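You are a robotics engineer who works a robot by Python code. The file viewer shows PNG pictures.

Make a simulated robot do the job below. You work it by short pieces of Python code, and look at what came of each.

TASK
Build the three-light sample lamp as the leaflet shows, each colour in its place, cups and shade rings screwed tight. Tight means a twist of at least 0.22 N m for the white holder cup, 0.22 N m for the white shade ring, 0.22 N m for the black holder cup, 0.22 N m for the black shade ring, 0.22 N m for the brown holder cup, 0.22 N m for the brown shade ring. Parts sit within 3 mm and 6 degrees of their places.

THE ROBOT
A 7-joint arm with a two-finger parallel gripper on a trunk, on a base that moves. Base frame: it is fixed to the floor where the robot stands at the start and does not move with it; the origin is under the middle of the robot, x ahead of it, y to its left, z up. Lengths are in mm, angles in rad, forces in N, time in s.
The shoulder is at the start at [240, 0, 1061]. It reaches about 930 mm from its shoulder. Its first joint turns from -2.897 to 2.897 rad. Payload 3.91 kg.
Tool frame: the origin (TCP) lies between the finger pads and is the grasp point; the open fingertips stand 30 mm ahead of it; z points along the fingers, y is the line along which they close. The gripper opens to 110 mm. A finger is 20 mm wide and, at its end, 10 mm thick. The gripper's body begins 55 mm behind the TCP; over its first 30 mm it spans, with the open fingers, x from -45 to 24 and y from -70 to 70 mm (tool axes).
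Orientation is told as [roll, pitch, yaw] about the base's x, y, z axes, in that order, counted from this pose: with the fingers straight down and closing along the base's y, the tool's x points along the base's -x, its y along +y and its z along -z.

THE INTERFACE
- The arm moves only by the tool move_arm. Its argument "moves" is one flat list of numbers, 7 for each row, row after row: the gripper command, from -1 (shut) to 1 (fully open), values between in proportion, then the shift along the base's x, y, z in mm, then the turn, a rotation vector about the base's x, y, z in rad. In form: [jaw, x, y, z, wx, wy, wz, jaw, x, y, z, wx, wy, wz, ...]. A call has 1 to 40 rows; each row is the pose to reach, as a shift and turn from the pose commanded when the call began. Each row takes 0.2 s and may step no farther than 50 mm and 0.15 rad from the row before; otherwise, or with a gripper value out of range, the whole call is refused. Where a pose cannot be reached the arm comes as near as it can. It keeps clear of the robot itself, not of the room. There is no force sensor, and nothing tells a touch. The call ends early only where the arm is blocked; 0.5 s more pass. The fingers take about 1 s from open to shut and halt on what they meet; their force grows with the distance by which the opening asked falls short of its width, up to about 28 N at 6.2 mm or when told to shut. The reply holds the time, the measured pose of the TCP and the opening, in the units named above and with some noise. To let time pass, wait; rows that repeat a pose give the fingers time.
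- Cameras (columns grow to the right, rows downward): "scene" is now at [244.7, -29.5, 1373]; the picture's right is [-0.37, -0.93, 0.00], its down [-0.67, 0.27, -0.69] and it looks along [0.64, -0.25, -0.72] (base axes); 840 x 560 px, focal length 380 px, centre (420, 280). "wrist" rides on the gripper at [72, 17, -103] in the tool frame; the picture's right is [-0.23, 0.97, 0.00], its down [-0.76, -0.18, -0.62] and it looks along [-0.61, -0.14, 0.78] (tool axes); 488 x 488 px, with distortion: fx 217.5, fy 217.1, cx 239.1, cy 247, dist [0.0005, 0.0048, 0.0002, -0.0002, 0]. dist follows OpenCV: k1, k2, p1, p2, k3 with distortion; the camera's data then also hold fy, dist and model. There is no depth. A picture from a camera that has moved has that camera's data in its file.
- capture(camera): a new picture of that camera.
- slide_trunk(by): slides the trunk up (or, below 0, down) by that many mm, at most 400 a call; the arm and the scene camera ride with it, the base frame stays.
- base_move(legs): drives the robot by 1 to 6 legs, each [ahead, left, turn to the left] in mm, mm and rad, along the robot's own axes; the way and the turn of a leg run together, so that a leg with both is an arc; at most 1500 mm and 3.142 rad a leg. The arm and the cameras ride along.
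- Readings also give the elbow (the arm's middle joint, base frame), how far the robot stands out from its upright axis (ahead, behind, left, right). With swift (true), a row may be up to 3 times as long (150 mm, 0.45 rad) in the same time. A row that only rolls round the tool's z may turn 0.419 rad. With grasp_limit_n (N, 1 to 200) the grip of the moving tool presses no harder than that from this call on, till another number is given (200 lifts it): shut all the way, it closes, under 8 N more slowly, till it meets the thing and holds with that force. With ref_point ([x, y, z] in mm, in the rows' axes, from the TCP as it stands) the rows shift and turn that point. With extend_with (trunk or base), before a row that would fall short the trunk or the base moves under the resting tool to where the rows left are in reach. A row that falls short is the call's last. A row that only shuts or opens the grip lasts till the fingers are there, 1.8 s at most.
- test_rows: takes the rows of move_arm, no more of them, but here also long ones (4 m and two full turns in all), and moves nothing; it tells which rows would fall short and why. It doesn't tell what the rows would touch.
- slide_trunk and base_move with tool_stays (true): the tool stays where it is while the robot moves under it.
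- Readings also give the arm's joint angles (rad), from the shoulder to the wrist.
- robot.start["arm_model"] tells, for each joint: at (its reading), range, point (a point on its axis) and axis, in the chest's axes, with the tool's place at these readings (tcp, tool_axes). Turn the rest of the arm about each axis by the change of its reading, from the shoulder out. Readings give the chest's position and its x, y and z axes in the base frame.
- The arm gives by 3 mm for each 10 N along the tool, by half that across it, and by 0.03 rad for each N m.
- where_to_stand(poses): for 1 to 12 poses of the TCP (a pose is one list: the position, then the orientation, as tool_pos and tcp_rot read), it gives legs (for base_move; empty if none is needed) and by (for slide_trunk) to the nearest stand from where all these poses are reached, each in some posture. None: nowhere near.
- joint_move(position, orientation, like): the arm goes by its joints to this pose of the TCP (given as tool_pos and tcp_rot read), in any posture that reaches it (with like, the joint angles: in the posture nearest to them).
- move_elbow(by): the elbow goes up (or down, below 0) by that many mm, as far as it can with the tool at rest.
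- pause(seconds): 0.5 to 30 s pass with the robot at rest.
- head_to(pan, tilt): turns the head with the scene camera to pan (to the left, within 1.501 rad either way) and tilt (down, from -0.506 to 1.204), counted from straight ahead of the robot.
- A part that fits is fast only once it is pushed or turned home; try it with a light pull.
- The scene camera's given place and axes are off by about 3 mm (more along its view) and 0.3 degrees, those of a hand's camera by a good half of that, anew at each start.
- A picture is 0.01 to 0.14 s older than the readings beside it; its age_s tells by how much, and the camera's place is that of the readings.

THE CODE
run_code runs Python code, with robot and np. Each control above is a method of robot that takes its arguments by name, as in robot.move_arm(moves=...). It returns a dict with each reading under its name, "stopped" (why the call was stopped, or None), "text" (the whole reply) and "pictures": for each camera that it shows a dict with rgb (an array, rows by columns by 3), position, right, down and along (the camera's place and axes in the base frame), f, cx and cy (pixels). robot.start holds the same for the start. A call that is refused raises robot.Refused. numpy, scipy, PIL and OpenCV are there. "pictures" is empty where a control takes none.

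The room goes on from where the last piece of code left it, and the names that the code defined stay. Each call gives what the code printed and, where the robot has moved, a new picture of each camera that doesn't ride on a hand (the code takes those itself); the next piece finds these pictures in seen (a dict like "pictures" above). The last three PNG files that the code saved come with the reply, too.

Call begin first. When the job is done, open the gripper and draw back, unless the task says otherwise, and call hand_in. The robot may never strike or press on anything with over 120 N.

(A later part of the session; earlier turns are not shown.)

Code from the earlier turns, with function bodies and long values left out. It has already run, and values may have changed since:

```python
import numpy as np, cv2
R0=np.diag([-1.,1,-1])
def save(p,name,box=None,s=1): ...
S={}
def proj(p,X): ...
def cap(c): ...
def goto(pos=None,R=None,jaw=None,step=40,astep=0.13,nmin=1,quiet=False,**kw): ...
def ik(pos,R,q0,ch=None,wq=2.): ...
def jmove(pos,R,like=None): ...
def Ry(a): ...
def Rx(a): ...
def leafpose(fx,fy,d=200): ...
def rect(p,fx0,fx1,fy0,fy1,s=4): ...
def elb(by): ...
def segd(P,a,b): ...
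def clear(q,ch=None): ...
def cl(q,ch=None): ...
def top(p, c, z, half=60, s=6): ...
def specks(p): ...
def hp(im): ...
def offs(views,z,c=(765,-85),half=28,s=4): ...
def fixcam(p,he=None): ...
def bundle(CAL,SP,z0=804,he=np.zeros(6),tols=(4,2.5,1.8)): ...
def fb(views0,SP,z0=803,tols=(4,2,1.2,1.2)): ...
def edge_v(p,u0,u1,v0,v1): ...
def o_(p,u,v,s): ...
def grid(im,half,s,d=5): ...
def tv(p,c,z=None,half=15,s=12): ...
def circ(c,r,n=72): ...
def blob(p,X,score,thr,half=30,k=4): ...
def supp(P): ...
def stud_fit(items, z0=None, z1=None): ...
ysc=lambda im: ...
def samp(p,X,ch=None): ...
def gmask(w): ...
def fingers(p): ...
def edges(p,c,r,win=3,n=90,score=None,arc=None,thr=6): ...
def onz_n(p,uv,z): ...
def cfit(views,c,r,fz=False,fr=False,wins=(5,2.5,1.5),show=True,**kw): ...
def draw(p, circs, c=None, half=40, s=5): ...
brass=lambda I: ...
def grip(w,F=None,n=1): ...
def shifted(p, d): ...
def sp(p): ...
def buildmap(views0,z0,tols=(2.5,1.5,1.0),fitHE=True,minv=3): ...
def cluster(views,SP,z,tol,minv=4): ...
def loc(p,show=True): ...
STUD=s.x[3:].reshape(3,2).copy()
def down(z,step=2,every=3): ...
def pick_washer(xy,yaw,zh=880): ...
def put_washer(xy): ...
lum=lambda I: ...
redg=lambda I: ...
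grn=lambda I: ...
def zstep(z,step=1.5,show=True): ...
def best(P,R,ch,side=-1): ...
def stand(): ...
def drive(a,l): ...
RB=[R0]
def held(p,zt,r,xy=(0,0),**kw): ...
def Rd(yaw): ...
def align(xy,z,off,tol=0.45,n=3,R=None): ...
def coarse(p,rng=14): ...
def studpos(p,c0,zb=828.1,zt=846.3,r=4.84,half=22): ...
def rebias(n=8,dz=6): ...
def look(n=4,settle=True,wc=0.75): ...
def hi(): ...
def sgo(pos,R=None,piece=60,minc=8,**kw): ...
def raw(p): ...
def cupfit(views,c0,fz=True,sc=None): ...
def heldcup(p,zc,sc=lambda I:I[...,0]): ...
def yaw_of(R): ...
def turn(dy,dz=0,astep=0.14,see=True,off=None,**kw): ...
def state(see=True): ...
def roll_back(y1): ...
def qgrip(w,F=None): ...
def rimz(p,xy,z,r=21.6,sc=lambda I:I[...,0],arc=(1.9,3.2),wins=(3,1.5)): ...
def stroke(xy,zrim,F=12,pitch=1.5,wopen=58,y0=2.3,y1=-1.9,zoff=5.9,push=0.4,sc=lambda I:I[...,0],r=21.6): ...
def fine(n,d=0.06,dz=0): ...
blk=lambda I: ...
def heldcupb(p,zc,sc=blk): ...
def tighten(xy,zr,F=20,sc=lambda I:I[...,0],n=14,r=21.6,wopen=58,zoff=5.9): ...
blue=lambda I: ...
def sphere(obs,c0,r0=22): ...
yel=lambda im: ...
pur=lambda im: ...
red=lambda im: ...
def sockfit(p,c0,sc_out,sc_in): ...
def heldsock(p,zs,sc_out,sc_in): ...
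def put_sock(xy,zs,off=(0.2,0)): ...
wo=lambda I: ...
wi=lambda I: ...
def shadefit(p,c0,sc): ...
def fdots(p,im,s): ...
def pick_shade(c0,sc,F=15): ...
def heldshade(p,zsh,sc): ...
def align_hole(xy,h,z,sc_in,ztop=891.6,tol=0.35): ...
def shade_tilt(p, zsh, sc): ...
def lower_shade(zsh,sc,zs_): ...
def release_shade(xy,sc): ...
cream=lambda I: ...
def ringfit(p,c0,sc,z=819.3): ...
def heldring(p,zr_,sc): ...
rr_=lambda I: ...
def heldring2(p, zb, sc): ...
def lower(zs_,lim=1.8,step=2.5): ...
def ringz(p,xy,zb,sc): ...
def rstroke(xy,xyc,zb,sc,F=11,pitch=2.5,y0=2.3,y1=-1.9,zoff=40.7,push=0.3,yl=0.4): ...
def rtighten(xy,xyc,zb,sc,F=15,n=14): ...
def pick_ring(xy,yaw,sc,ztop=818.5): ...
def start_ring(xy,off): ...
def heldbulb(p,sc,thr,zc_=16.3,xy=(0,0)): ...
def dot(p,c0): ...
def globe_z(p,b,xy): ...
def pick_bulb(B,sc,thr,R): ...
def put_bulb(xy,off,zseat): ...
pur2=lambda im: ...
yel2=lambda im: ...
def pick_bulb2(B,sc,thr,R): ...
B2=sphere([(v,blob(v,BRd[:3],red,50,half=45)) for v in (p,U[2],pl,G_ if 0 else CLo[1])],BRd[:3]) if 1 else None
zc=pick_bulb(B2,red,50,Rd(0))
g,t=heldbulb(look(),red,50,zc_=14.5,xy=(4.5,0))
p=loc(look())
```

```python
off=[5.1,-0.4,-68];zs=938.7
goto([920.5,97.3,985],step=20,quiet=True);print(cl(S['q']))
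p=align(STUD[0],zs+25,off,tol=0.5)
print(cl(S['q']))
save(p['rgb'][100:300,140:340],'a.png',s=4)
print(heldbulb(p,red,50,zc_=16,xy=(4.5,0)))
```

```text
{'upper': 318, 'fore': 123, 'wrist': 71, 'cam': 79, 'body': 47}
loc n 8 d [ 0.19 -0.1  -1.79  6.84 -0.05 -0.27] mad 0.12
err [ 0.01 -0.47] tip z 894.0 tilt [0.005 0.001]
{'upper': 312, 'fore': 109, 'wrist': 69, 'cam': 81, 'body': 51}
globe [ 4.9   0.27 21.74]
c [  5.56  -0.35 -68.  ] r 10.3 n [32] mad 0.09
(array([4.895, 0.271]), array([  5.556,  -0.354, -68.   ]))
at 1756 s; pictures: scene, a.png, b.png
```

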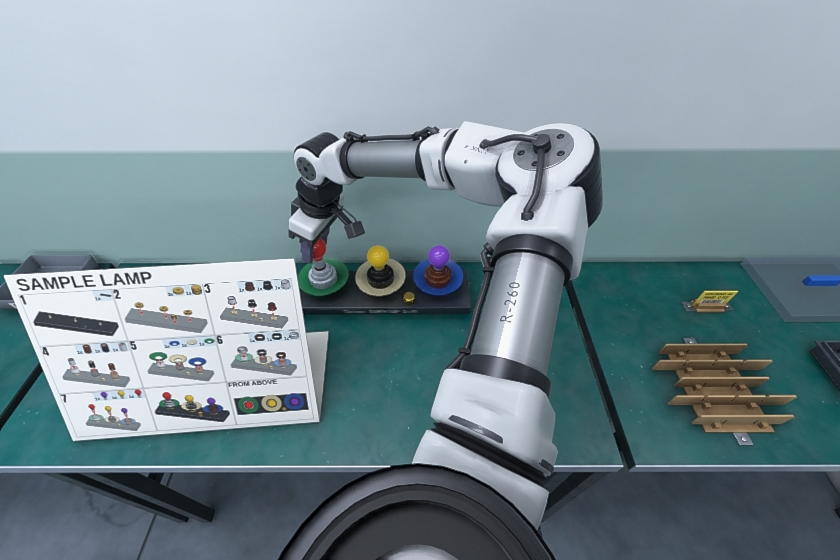

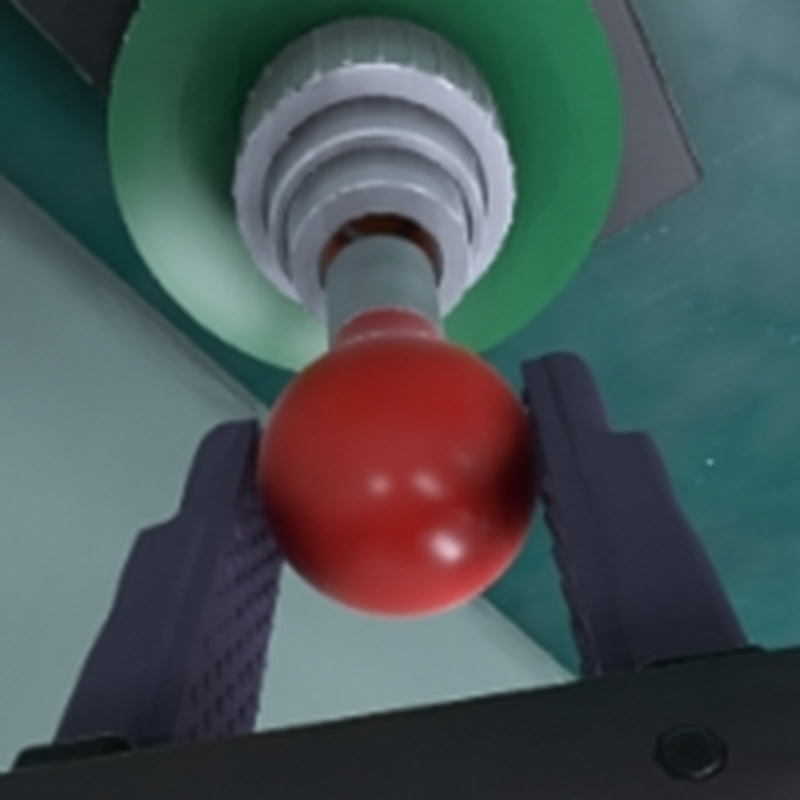

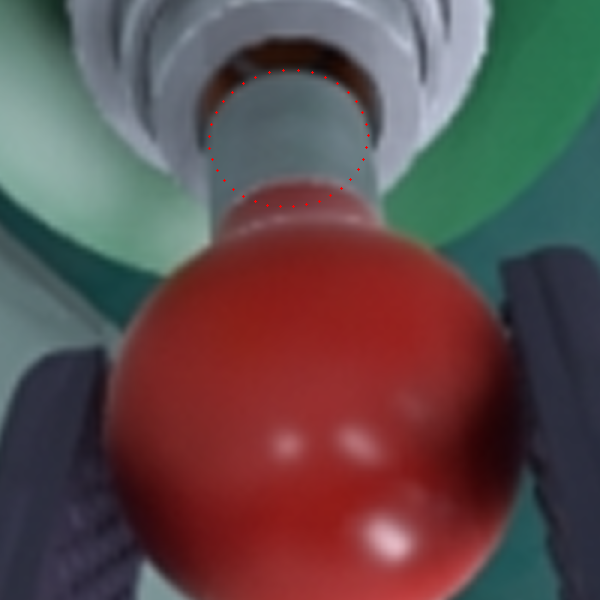

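```python
for dz in(22,19,16,10,4):
    p=zstep(zs+dz,step=2.5)
    if S['pos'][2]-S['cp'][2]>1.8: print('contact');break
save(p['rgb'][100:300,140:340],'a.png',s=4);print(cl(S['q']))
```

```text
cmd 960.7 read lag [0.  0.9 0.4] seen lag [ 0.   0.4 -1.1] rpy [-0.    -0.298  1.197] w 42.9 
cmd 957.7 read lag [ 0.  -1.6  1.2] seen lag [ 0.6 -1.   0.5] rpy [-0.    -0.298  1.197] w 42.9 
cmd 954.7 read lag [0.1 0.2 1.2] seen lag [ 0.2 -0.3  0.2] rpy [-0.    -0.298  1.197] w 42.9 
cmd 948.7 read lag [2.1 0.6 0.5] seen lag [ 0.5 -0.1  0.4] rpy [-0.    -0.298  1.197] w 42.9 
cmd 942.7 read lag [ 0.5 -0.7 -2. ] seen lag [ 0.3 -0.1  0.3] rpy [-0.    -0.298  1.197] w 42.9 
{'upper': 306, 'fore': 98, 'wrist': 68, 'cam': 87, 'body': 60}
at 1762 s; pictures: scene, a.png
```

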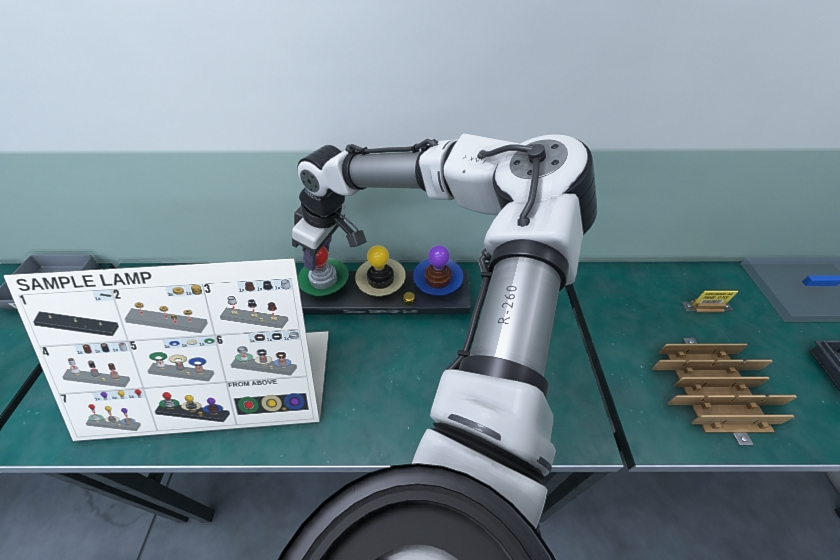

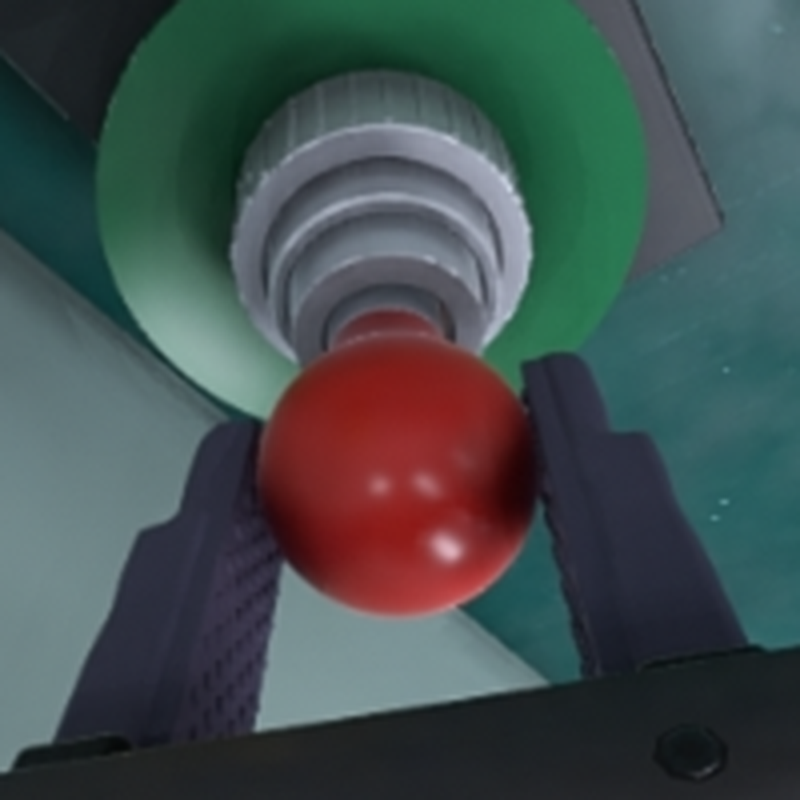

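```python
for dz in(0.5,-2,-4.5): p=zstep(zs+dz)
zc_=p['tp'][2];print('seat',round(zc_,1))
save(p['rgb'][100:300,140:340],'a.png',s=4)
print(heldbulb(p,red,50,zc_=16,xy=(4.5,0)))
```

```text
cmd 939.2 read lag [ 1.  -1.3  0.1] seen lag [ 0.4 -0.6  0.4] rpy [-0.    -0.298  1.197] w 42.9 
cmd 936.7 read lag [-0.   0.5  1.4] seen lag [ 0.  -0.5  3. ] rpy [ 0.    -0.302  1.194] w 42.9 
cmd 934.2 read lag [0.  0.4 3.8] seen lag [0.3 0.  5. ] rpy [ 0.001 -0.306  1.196] w 42.9 
seat 939.2
globe [ 4.98  0.22 21.66]
c [  5.9   -0.35 -68.  ] r 10.3 n [31] mad 0.4
(array([4.984, 0.218]), array([  5.898,  -0.353, -68.   ]))
at 1766 s; pictures: scene, a.png, b.png
```

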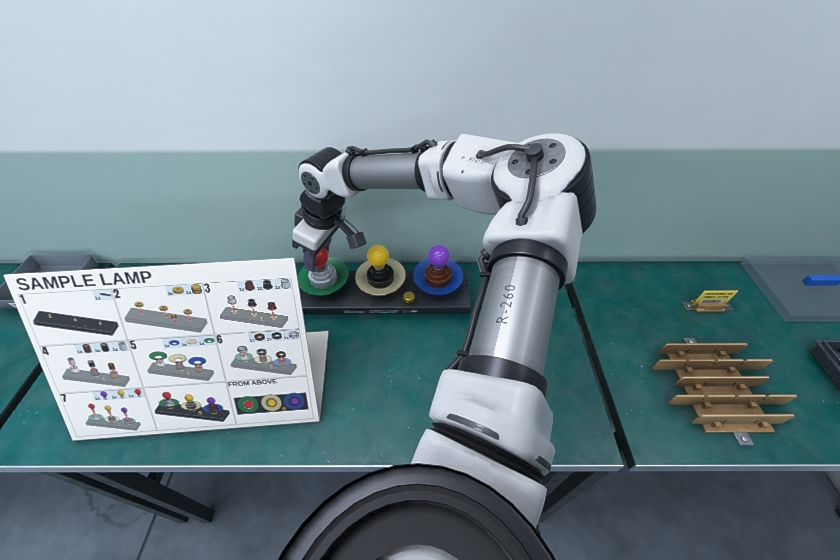

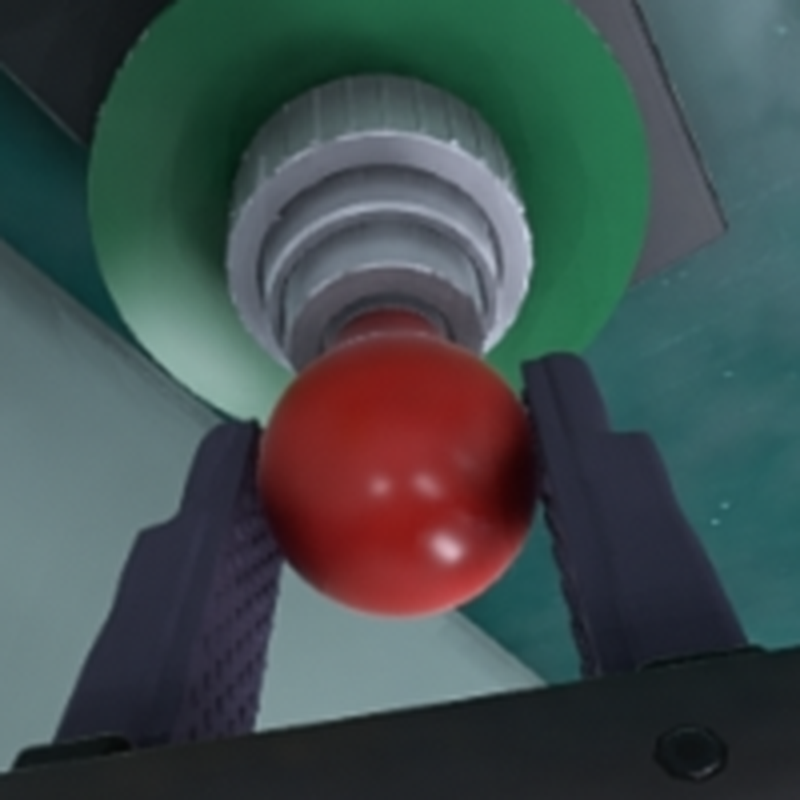

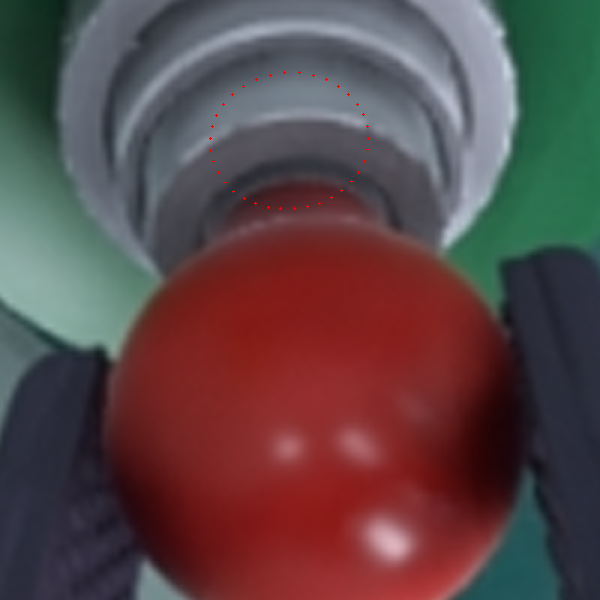

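```python
def zavg(n=4):
    return np.mean([loc(look(3),False)['tp'][2] for _ in range(n)])
z1=zavg();p=zstep(zc_+1.4);z2=zavg();print('pull: seat',z1,'under pull',z2,'cmd',S['cp'][2])
save(p['rgb'][100:300,140:340],'a.png',s=4)
p=zstep(zc_-4);goto([*S['cp'][:2],zc_-0.2],quiet=True);print(zavg())
```

```text
cmd 940.6 read lag [ 0.   0.3 -2.5] seen lag [ 0.2 -0.  -1.3] rpy [ 0.    -0.299  1.197] w 42.9 
pull: seat 938.8216483684517 under pull 939.670097925643 cmd 940.5640987817842
cmd 935.2 read lag [0.  0.3 2.9] seen lag [ 0.3 -0.2  4.2] rpy [ 0.001 -0.303  1.198] w 42.9 
939.2555576306406
at 1775 s; pictures: scene, a.png
```

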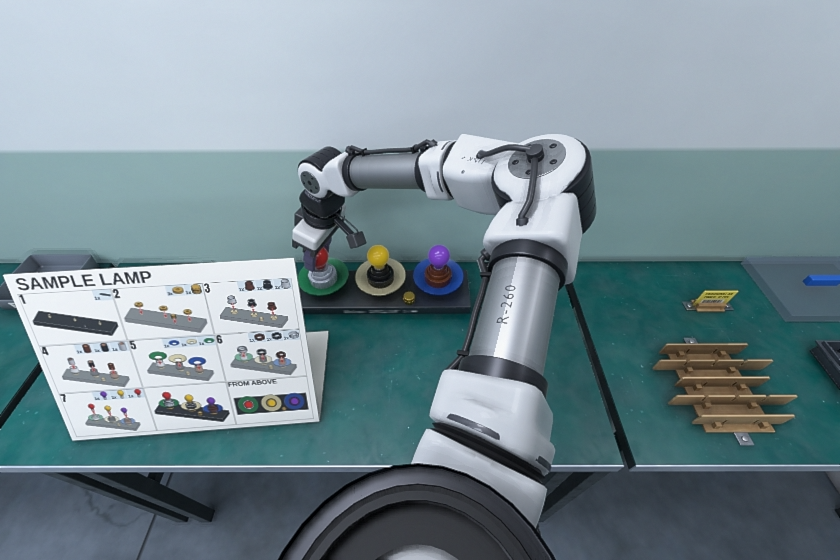

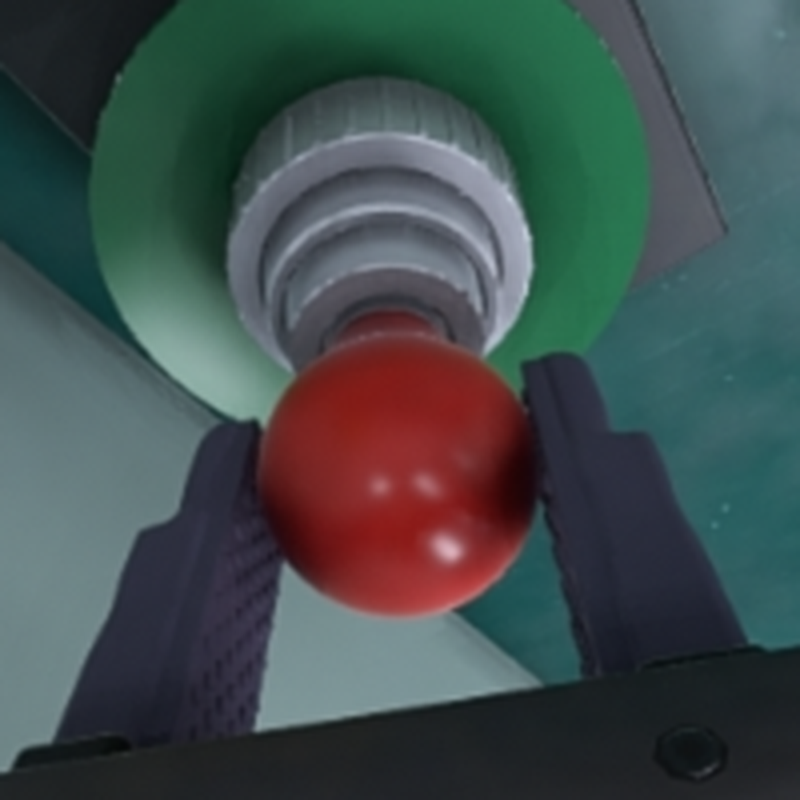

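```python
grip(62,n=2)
goto(S['cp']+[0,0,70],step=12);print(cl(S['q']))
p=loc(look());b=blob(p,[*STUD[0],923],red,50,half=45);globe_z(p,b,STUD[0]);save(p,'w.png')
sgo([900,60,1060],Rd(1.2));sgo([860,-40,1060],Rd(0.5))
RB[0]=R0
sgo([860,-80,1070],Rd(0))
p=loc(look());save(p,'w2.png',s=2)
```

```text
t 1776.5 pos [918.9  97.5 939.2] rpy [ 0.    -0.3    1.196] w 61.9 stop None q [ 0.46  1.82 -1.92  1.58  1.88 -0.94 -0.19] elb [ 695. -235. 1246.]
t 1778.1 pos [ 920.1   97.6 1010.3] rpy [ 0.    -0.3    1.196] w 61.9 stop None q [ 0.48  1.91 -1.82  1.58  1.98 -1.03 -0.21] elb [ 685. -241. 1279.]
{'upper': 325, 'fore': 140, 'wrist': 74, 'cam': 82, 'body': 47}
loc n 12 d [ 0.1  -0.27  0.7  -0.38  0.18  0.61] mad 0.12
globe z, r [924.11  21.81] 0.56
t 1781.2 pos [ 901.3   59.8 1059.7] rpy [ 0.    -0.3    1.196] w 61.9 stop None q [ 0.57  2.15 -1.9   1.68  2.25 -0.95 -0.34] elb [ 640. -252. 1356.]
  clear {'upper': 366, 'fore': 183, 'wrist': 87, 'cam': 116, 'body': 55} worst 46
t 1783.5 pos [ 860.7  -41.3 1059.8] rpy [-0.002 -0.304  0.498] w 61.9 stop None q [ 0.91  2.11 -1.7   1.98  1.87 -0.99  0.53] elb [ 580. -336. 1351.]
  clear {'upper': 388, 'fore': 198, 'wrist': 110, 'cam': 140, 'body': 74} worst 56
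t 1784.9 pos [ 860.2  -80.3 1069.8] rpy [-0.002  0.    -0.003] w 61.9 stop None q [ 0.85  1.9  -1.57  1.78  1.89 -1.51  0.92] elb [ 617. -343. 1284.]
  clear {'upper': 383, 'fore': 231, 'wrist': 146, 'cam': 146, 'body': 121} worst 121
loc n 31 d [ 1.12  0.04  0.13  0.1  -0.72 -0.37] mad 0.11
at 1785 s; pictures: scene, w.png, w2.png
```

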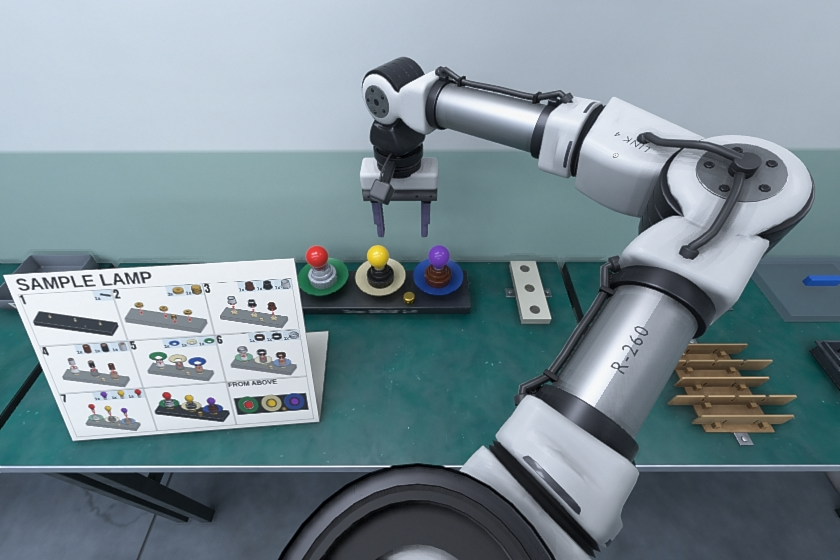

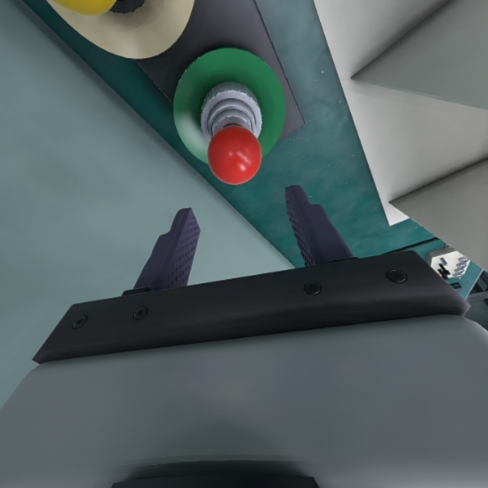

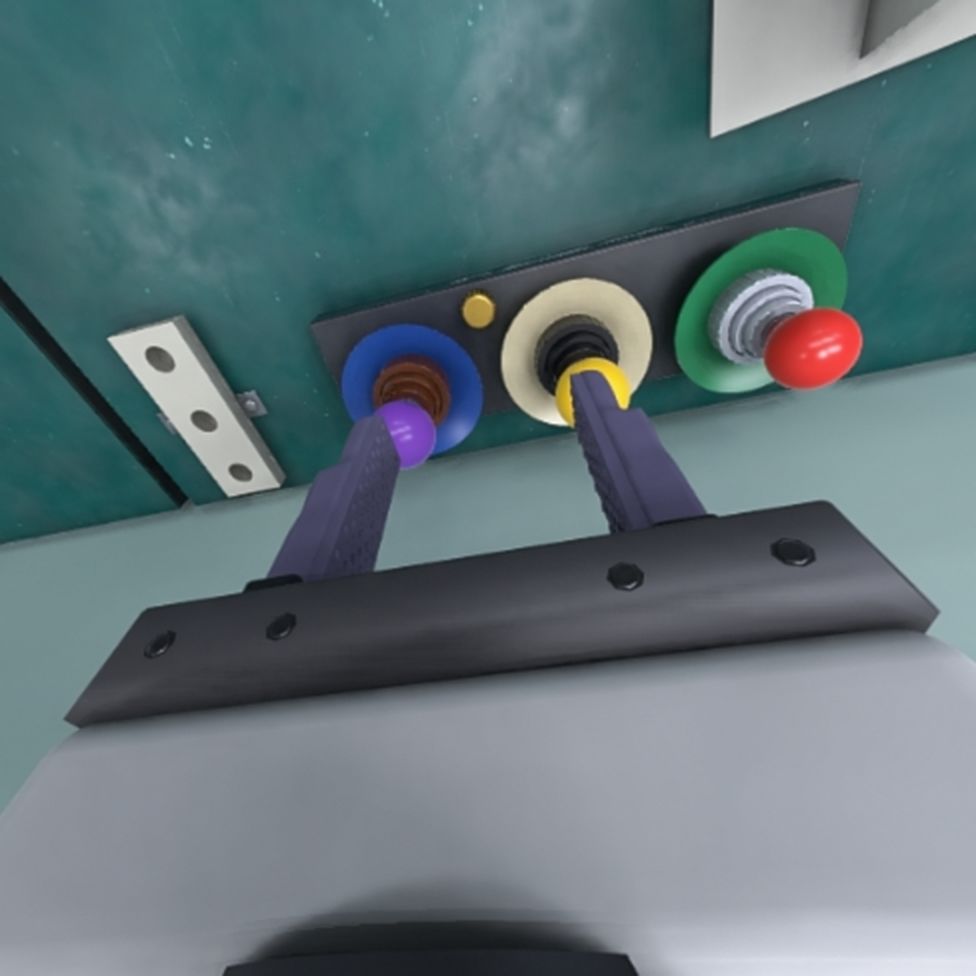

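```python
sgo([800,-220,1100],Rd(0));grip(108,n=2)
ps=[cap('scene') for _ in range(8)]
im=np.mean([q['rgb'].astype(float) for q in ps],0).astype(np.uint8)
save(im[230:325,285:485],'a.png',s=6)
save(im[255:445,0:330],'b.png',s=4)
p=ps[-1]
for sc,thr,xy in((red,50,STUD[0]),(yel,50,STUD[1]),(pur,30,STUD[2])):
    try:
        b=blob(p,[*xy,923],sc,thr,half=14);print(((b.max(0)+b.min(0))/2).round(1),proj(p,np.array([*xy,923.]))[0].round(1),b.min(0))
    except Exception as e: print(e)
save(robot.start['pictures']['scene']['rgb'],'c.png')
```

```text
t 1790.9 pos [ 801.  -220.3 1101. ] rpy [-0.002 -0.003  0.003] w 61.9 stop None q [ 1.27  2.   -1.5   1.92  2.   -1.49  0.65] elb [ 497. -414. 1320.]
  clear {'upper': 388, 'fore': 342, 'wrist': 271, 'cam': 289, 'body': 233} worst 149
t 1792.0 pos [ 801.1 -219.9 1101.1] rpy [-0.002 -0.003  0.003] w 108.1 stop None q [ 1.26  2.   -1.5   1.92  2.   -1.49  0.65] elb [ 497. -414. 1320.]
[316.2 256. ] [315.2 256.8] [305.375 245.125]
[377.2 256.2] [376.1 256.4] [366.375 244.625]
[435.5 256.1] [436.9 255.9] [421.625 243.875]
at 1792 s; pictures: scene, a.png, b.png, c.png
```

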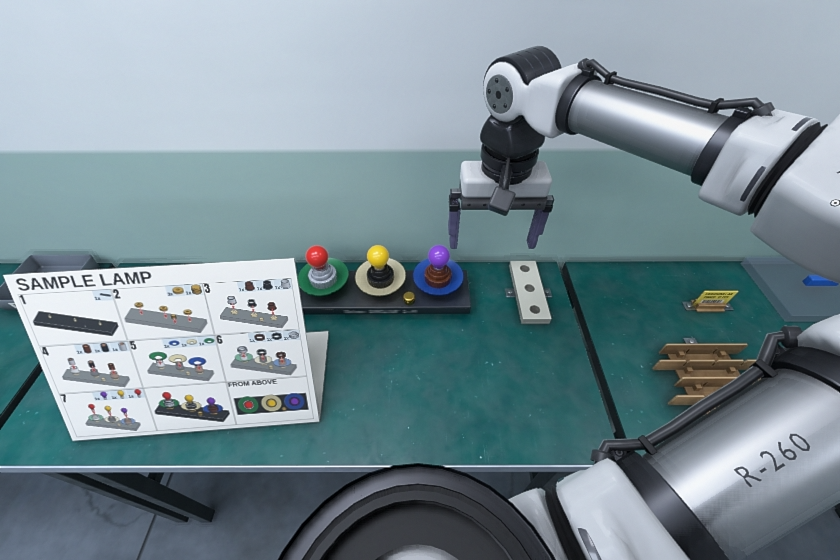

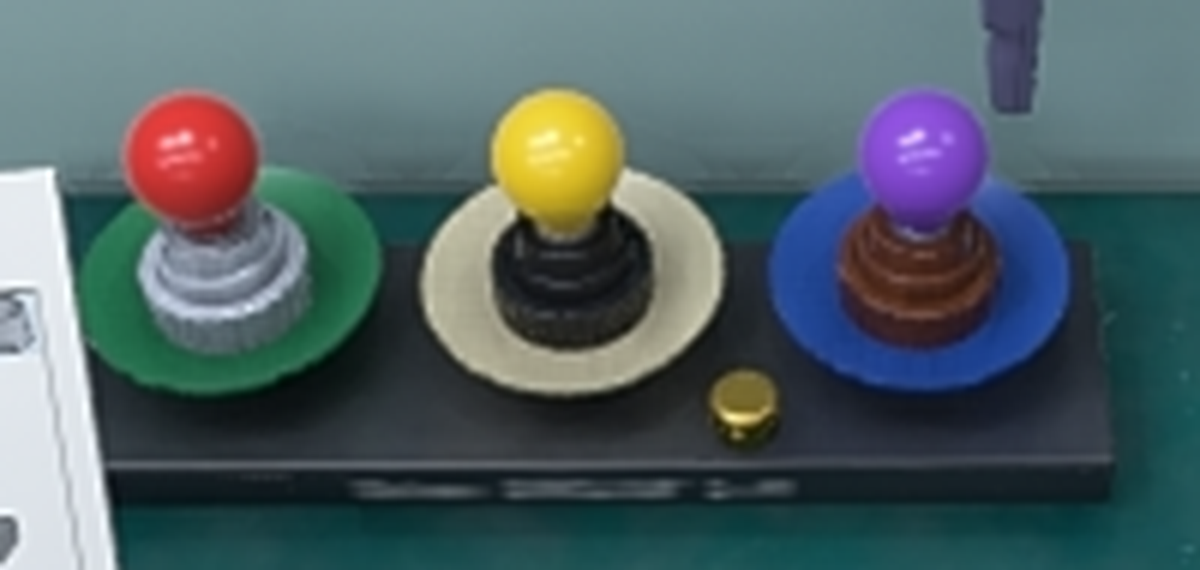

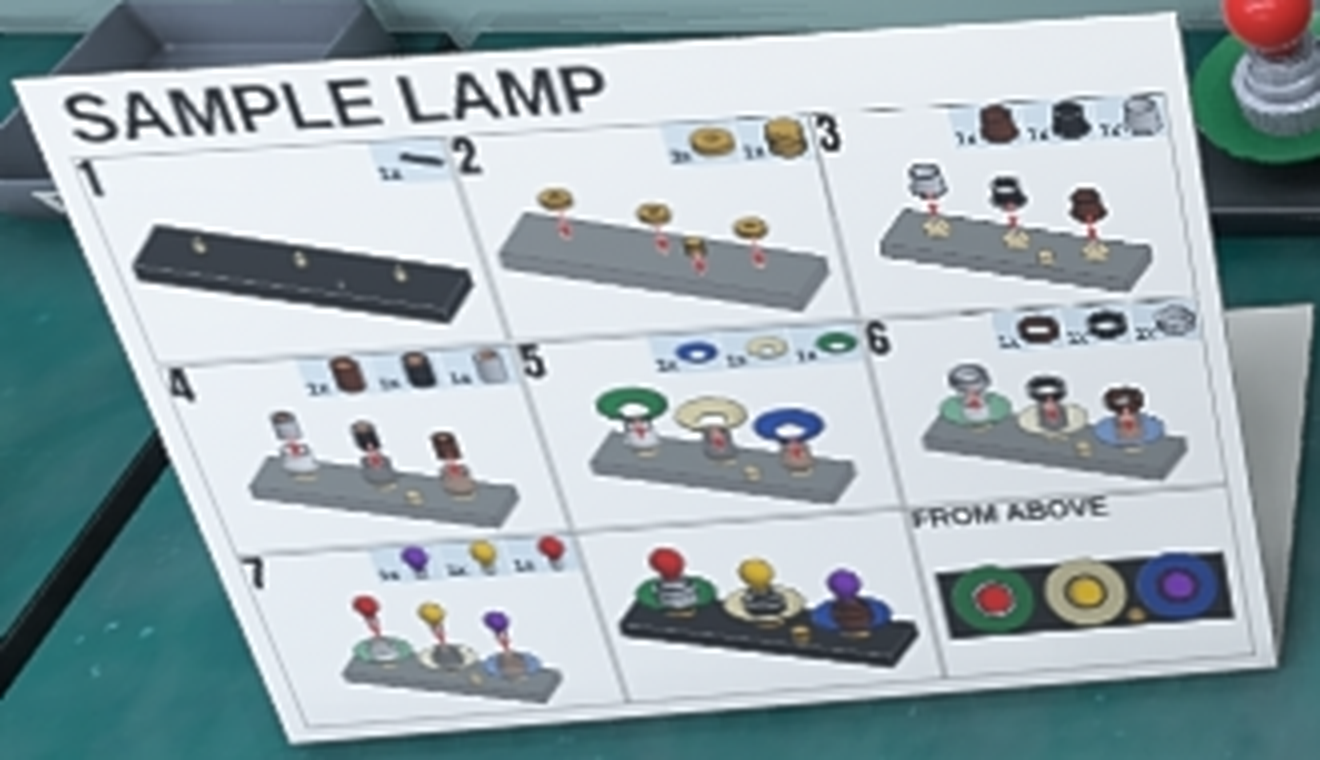

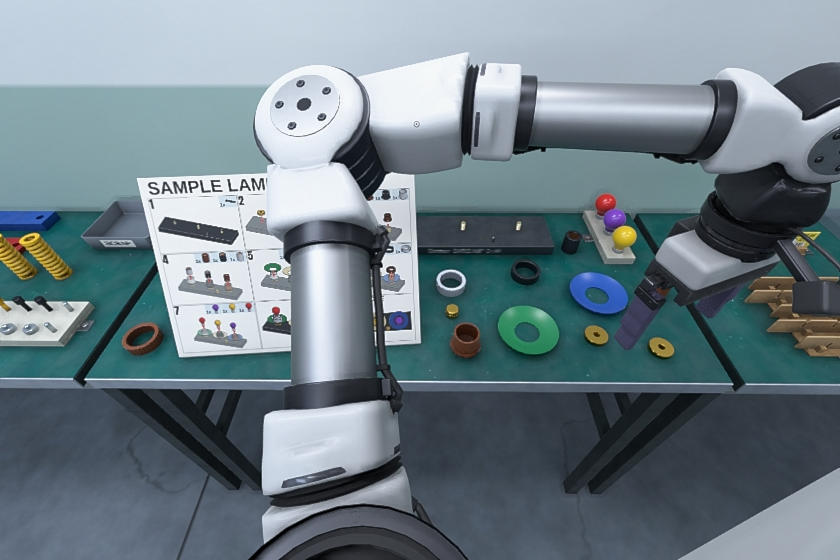

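Request:
hand_in()

```text
Handed in.
```

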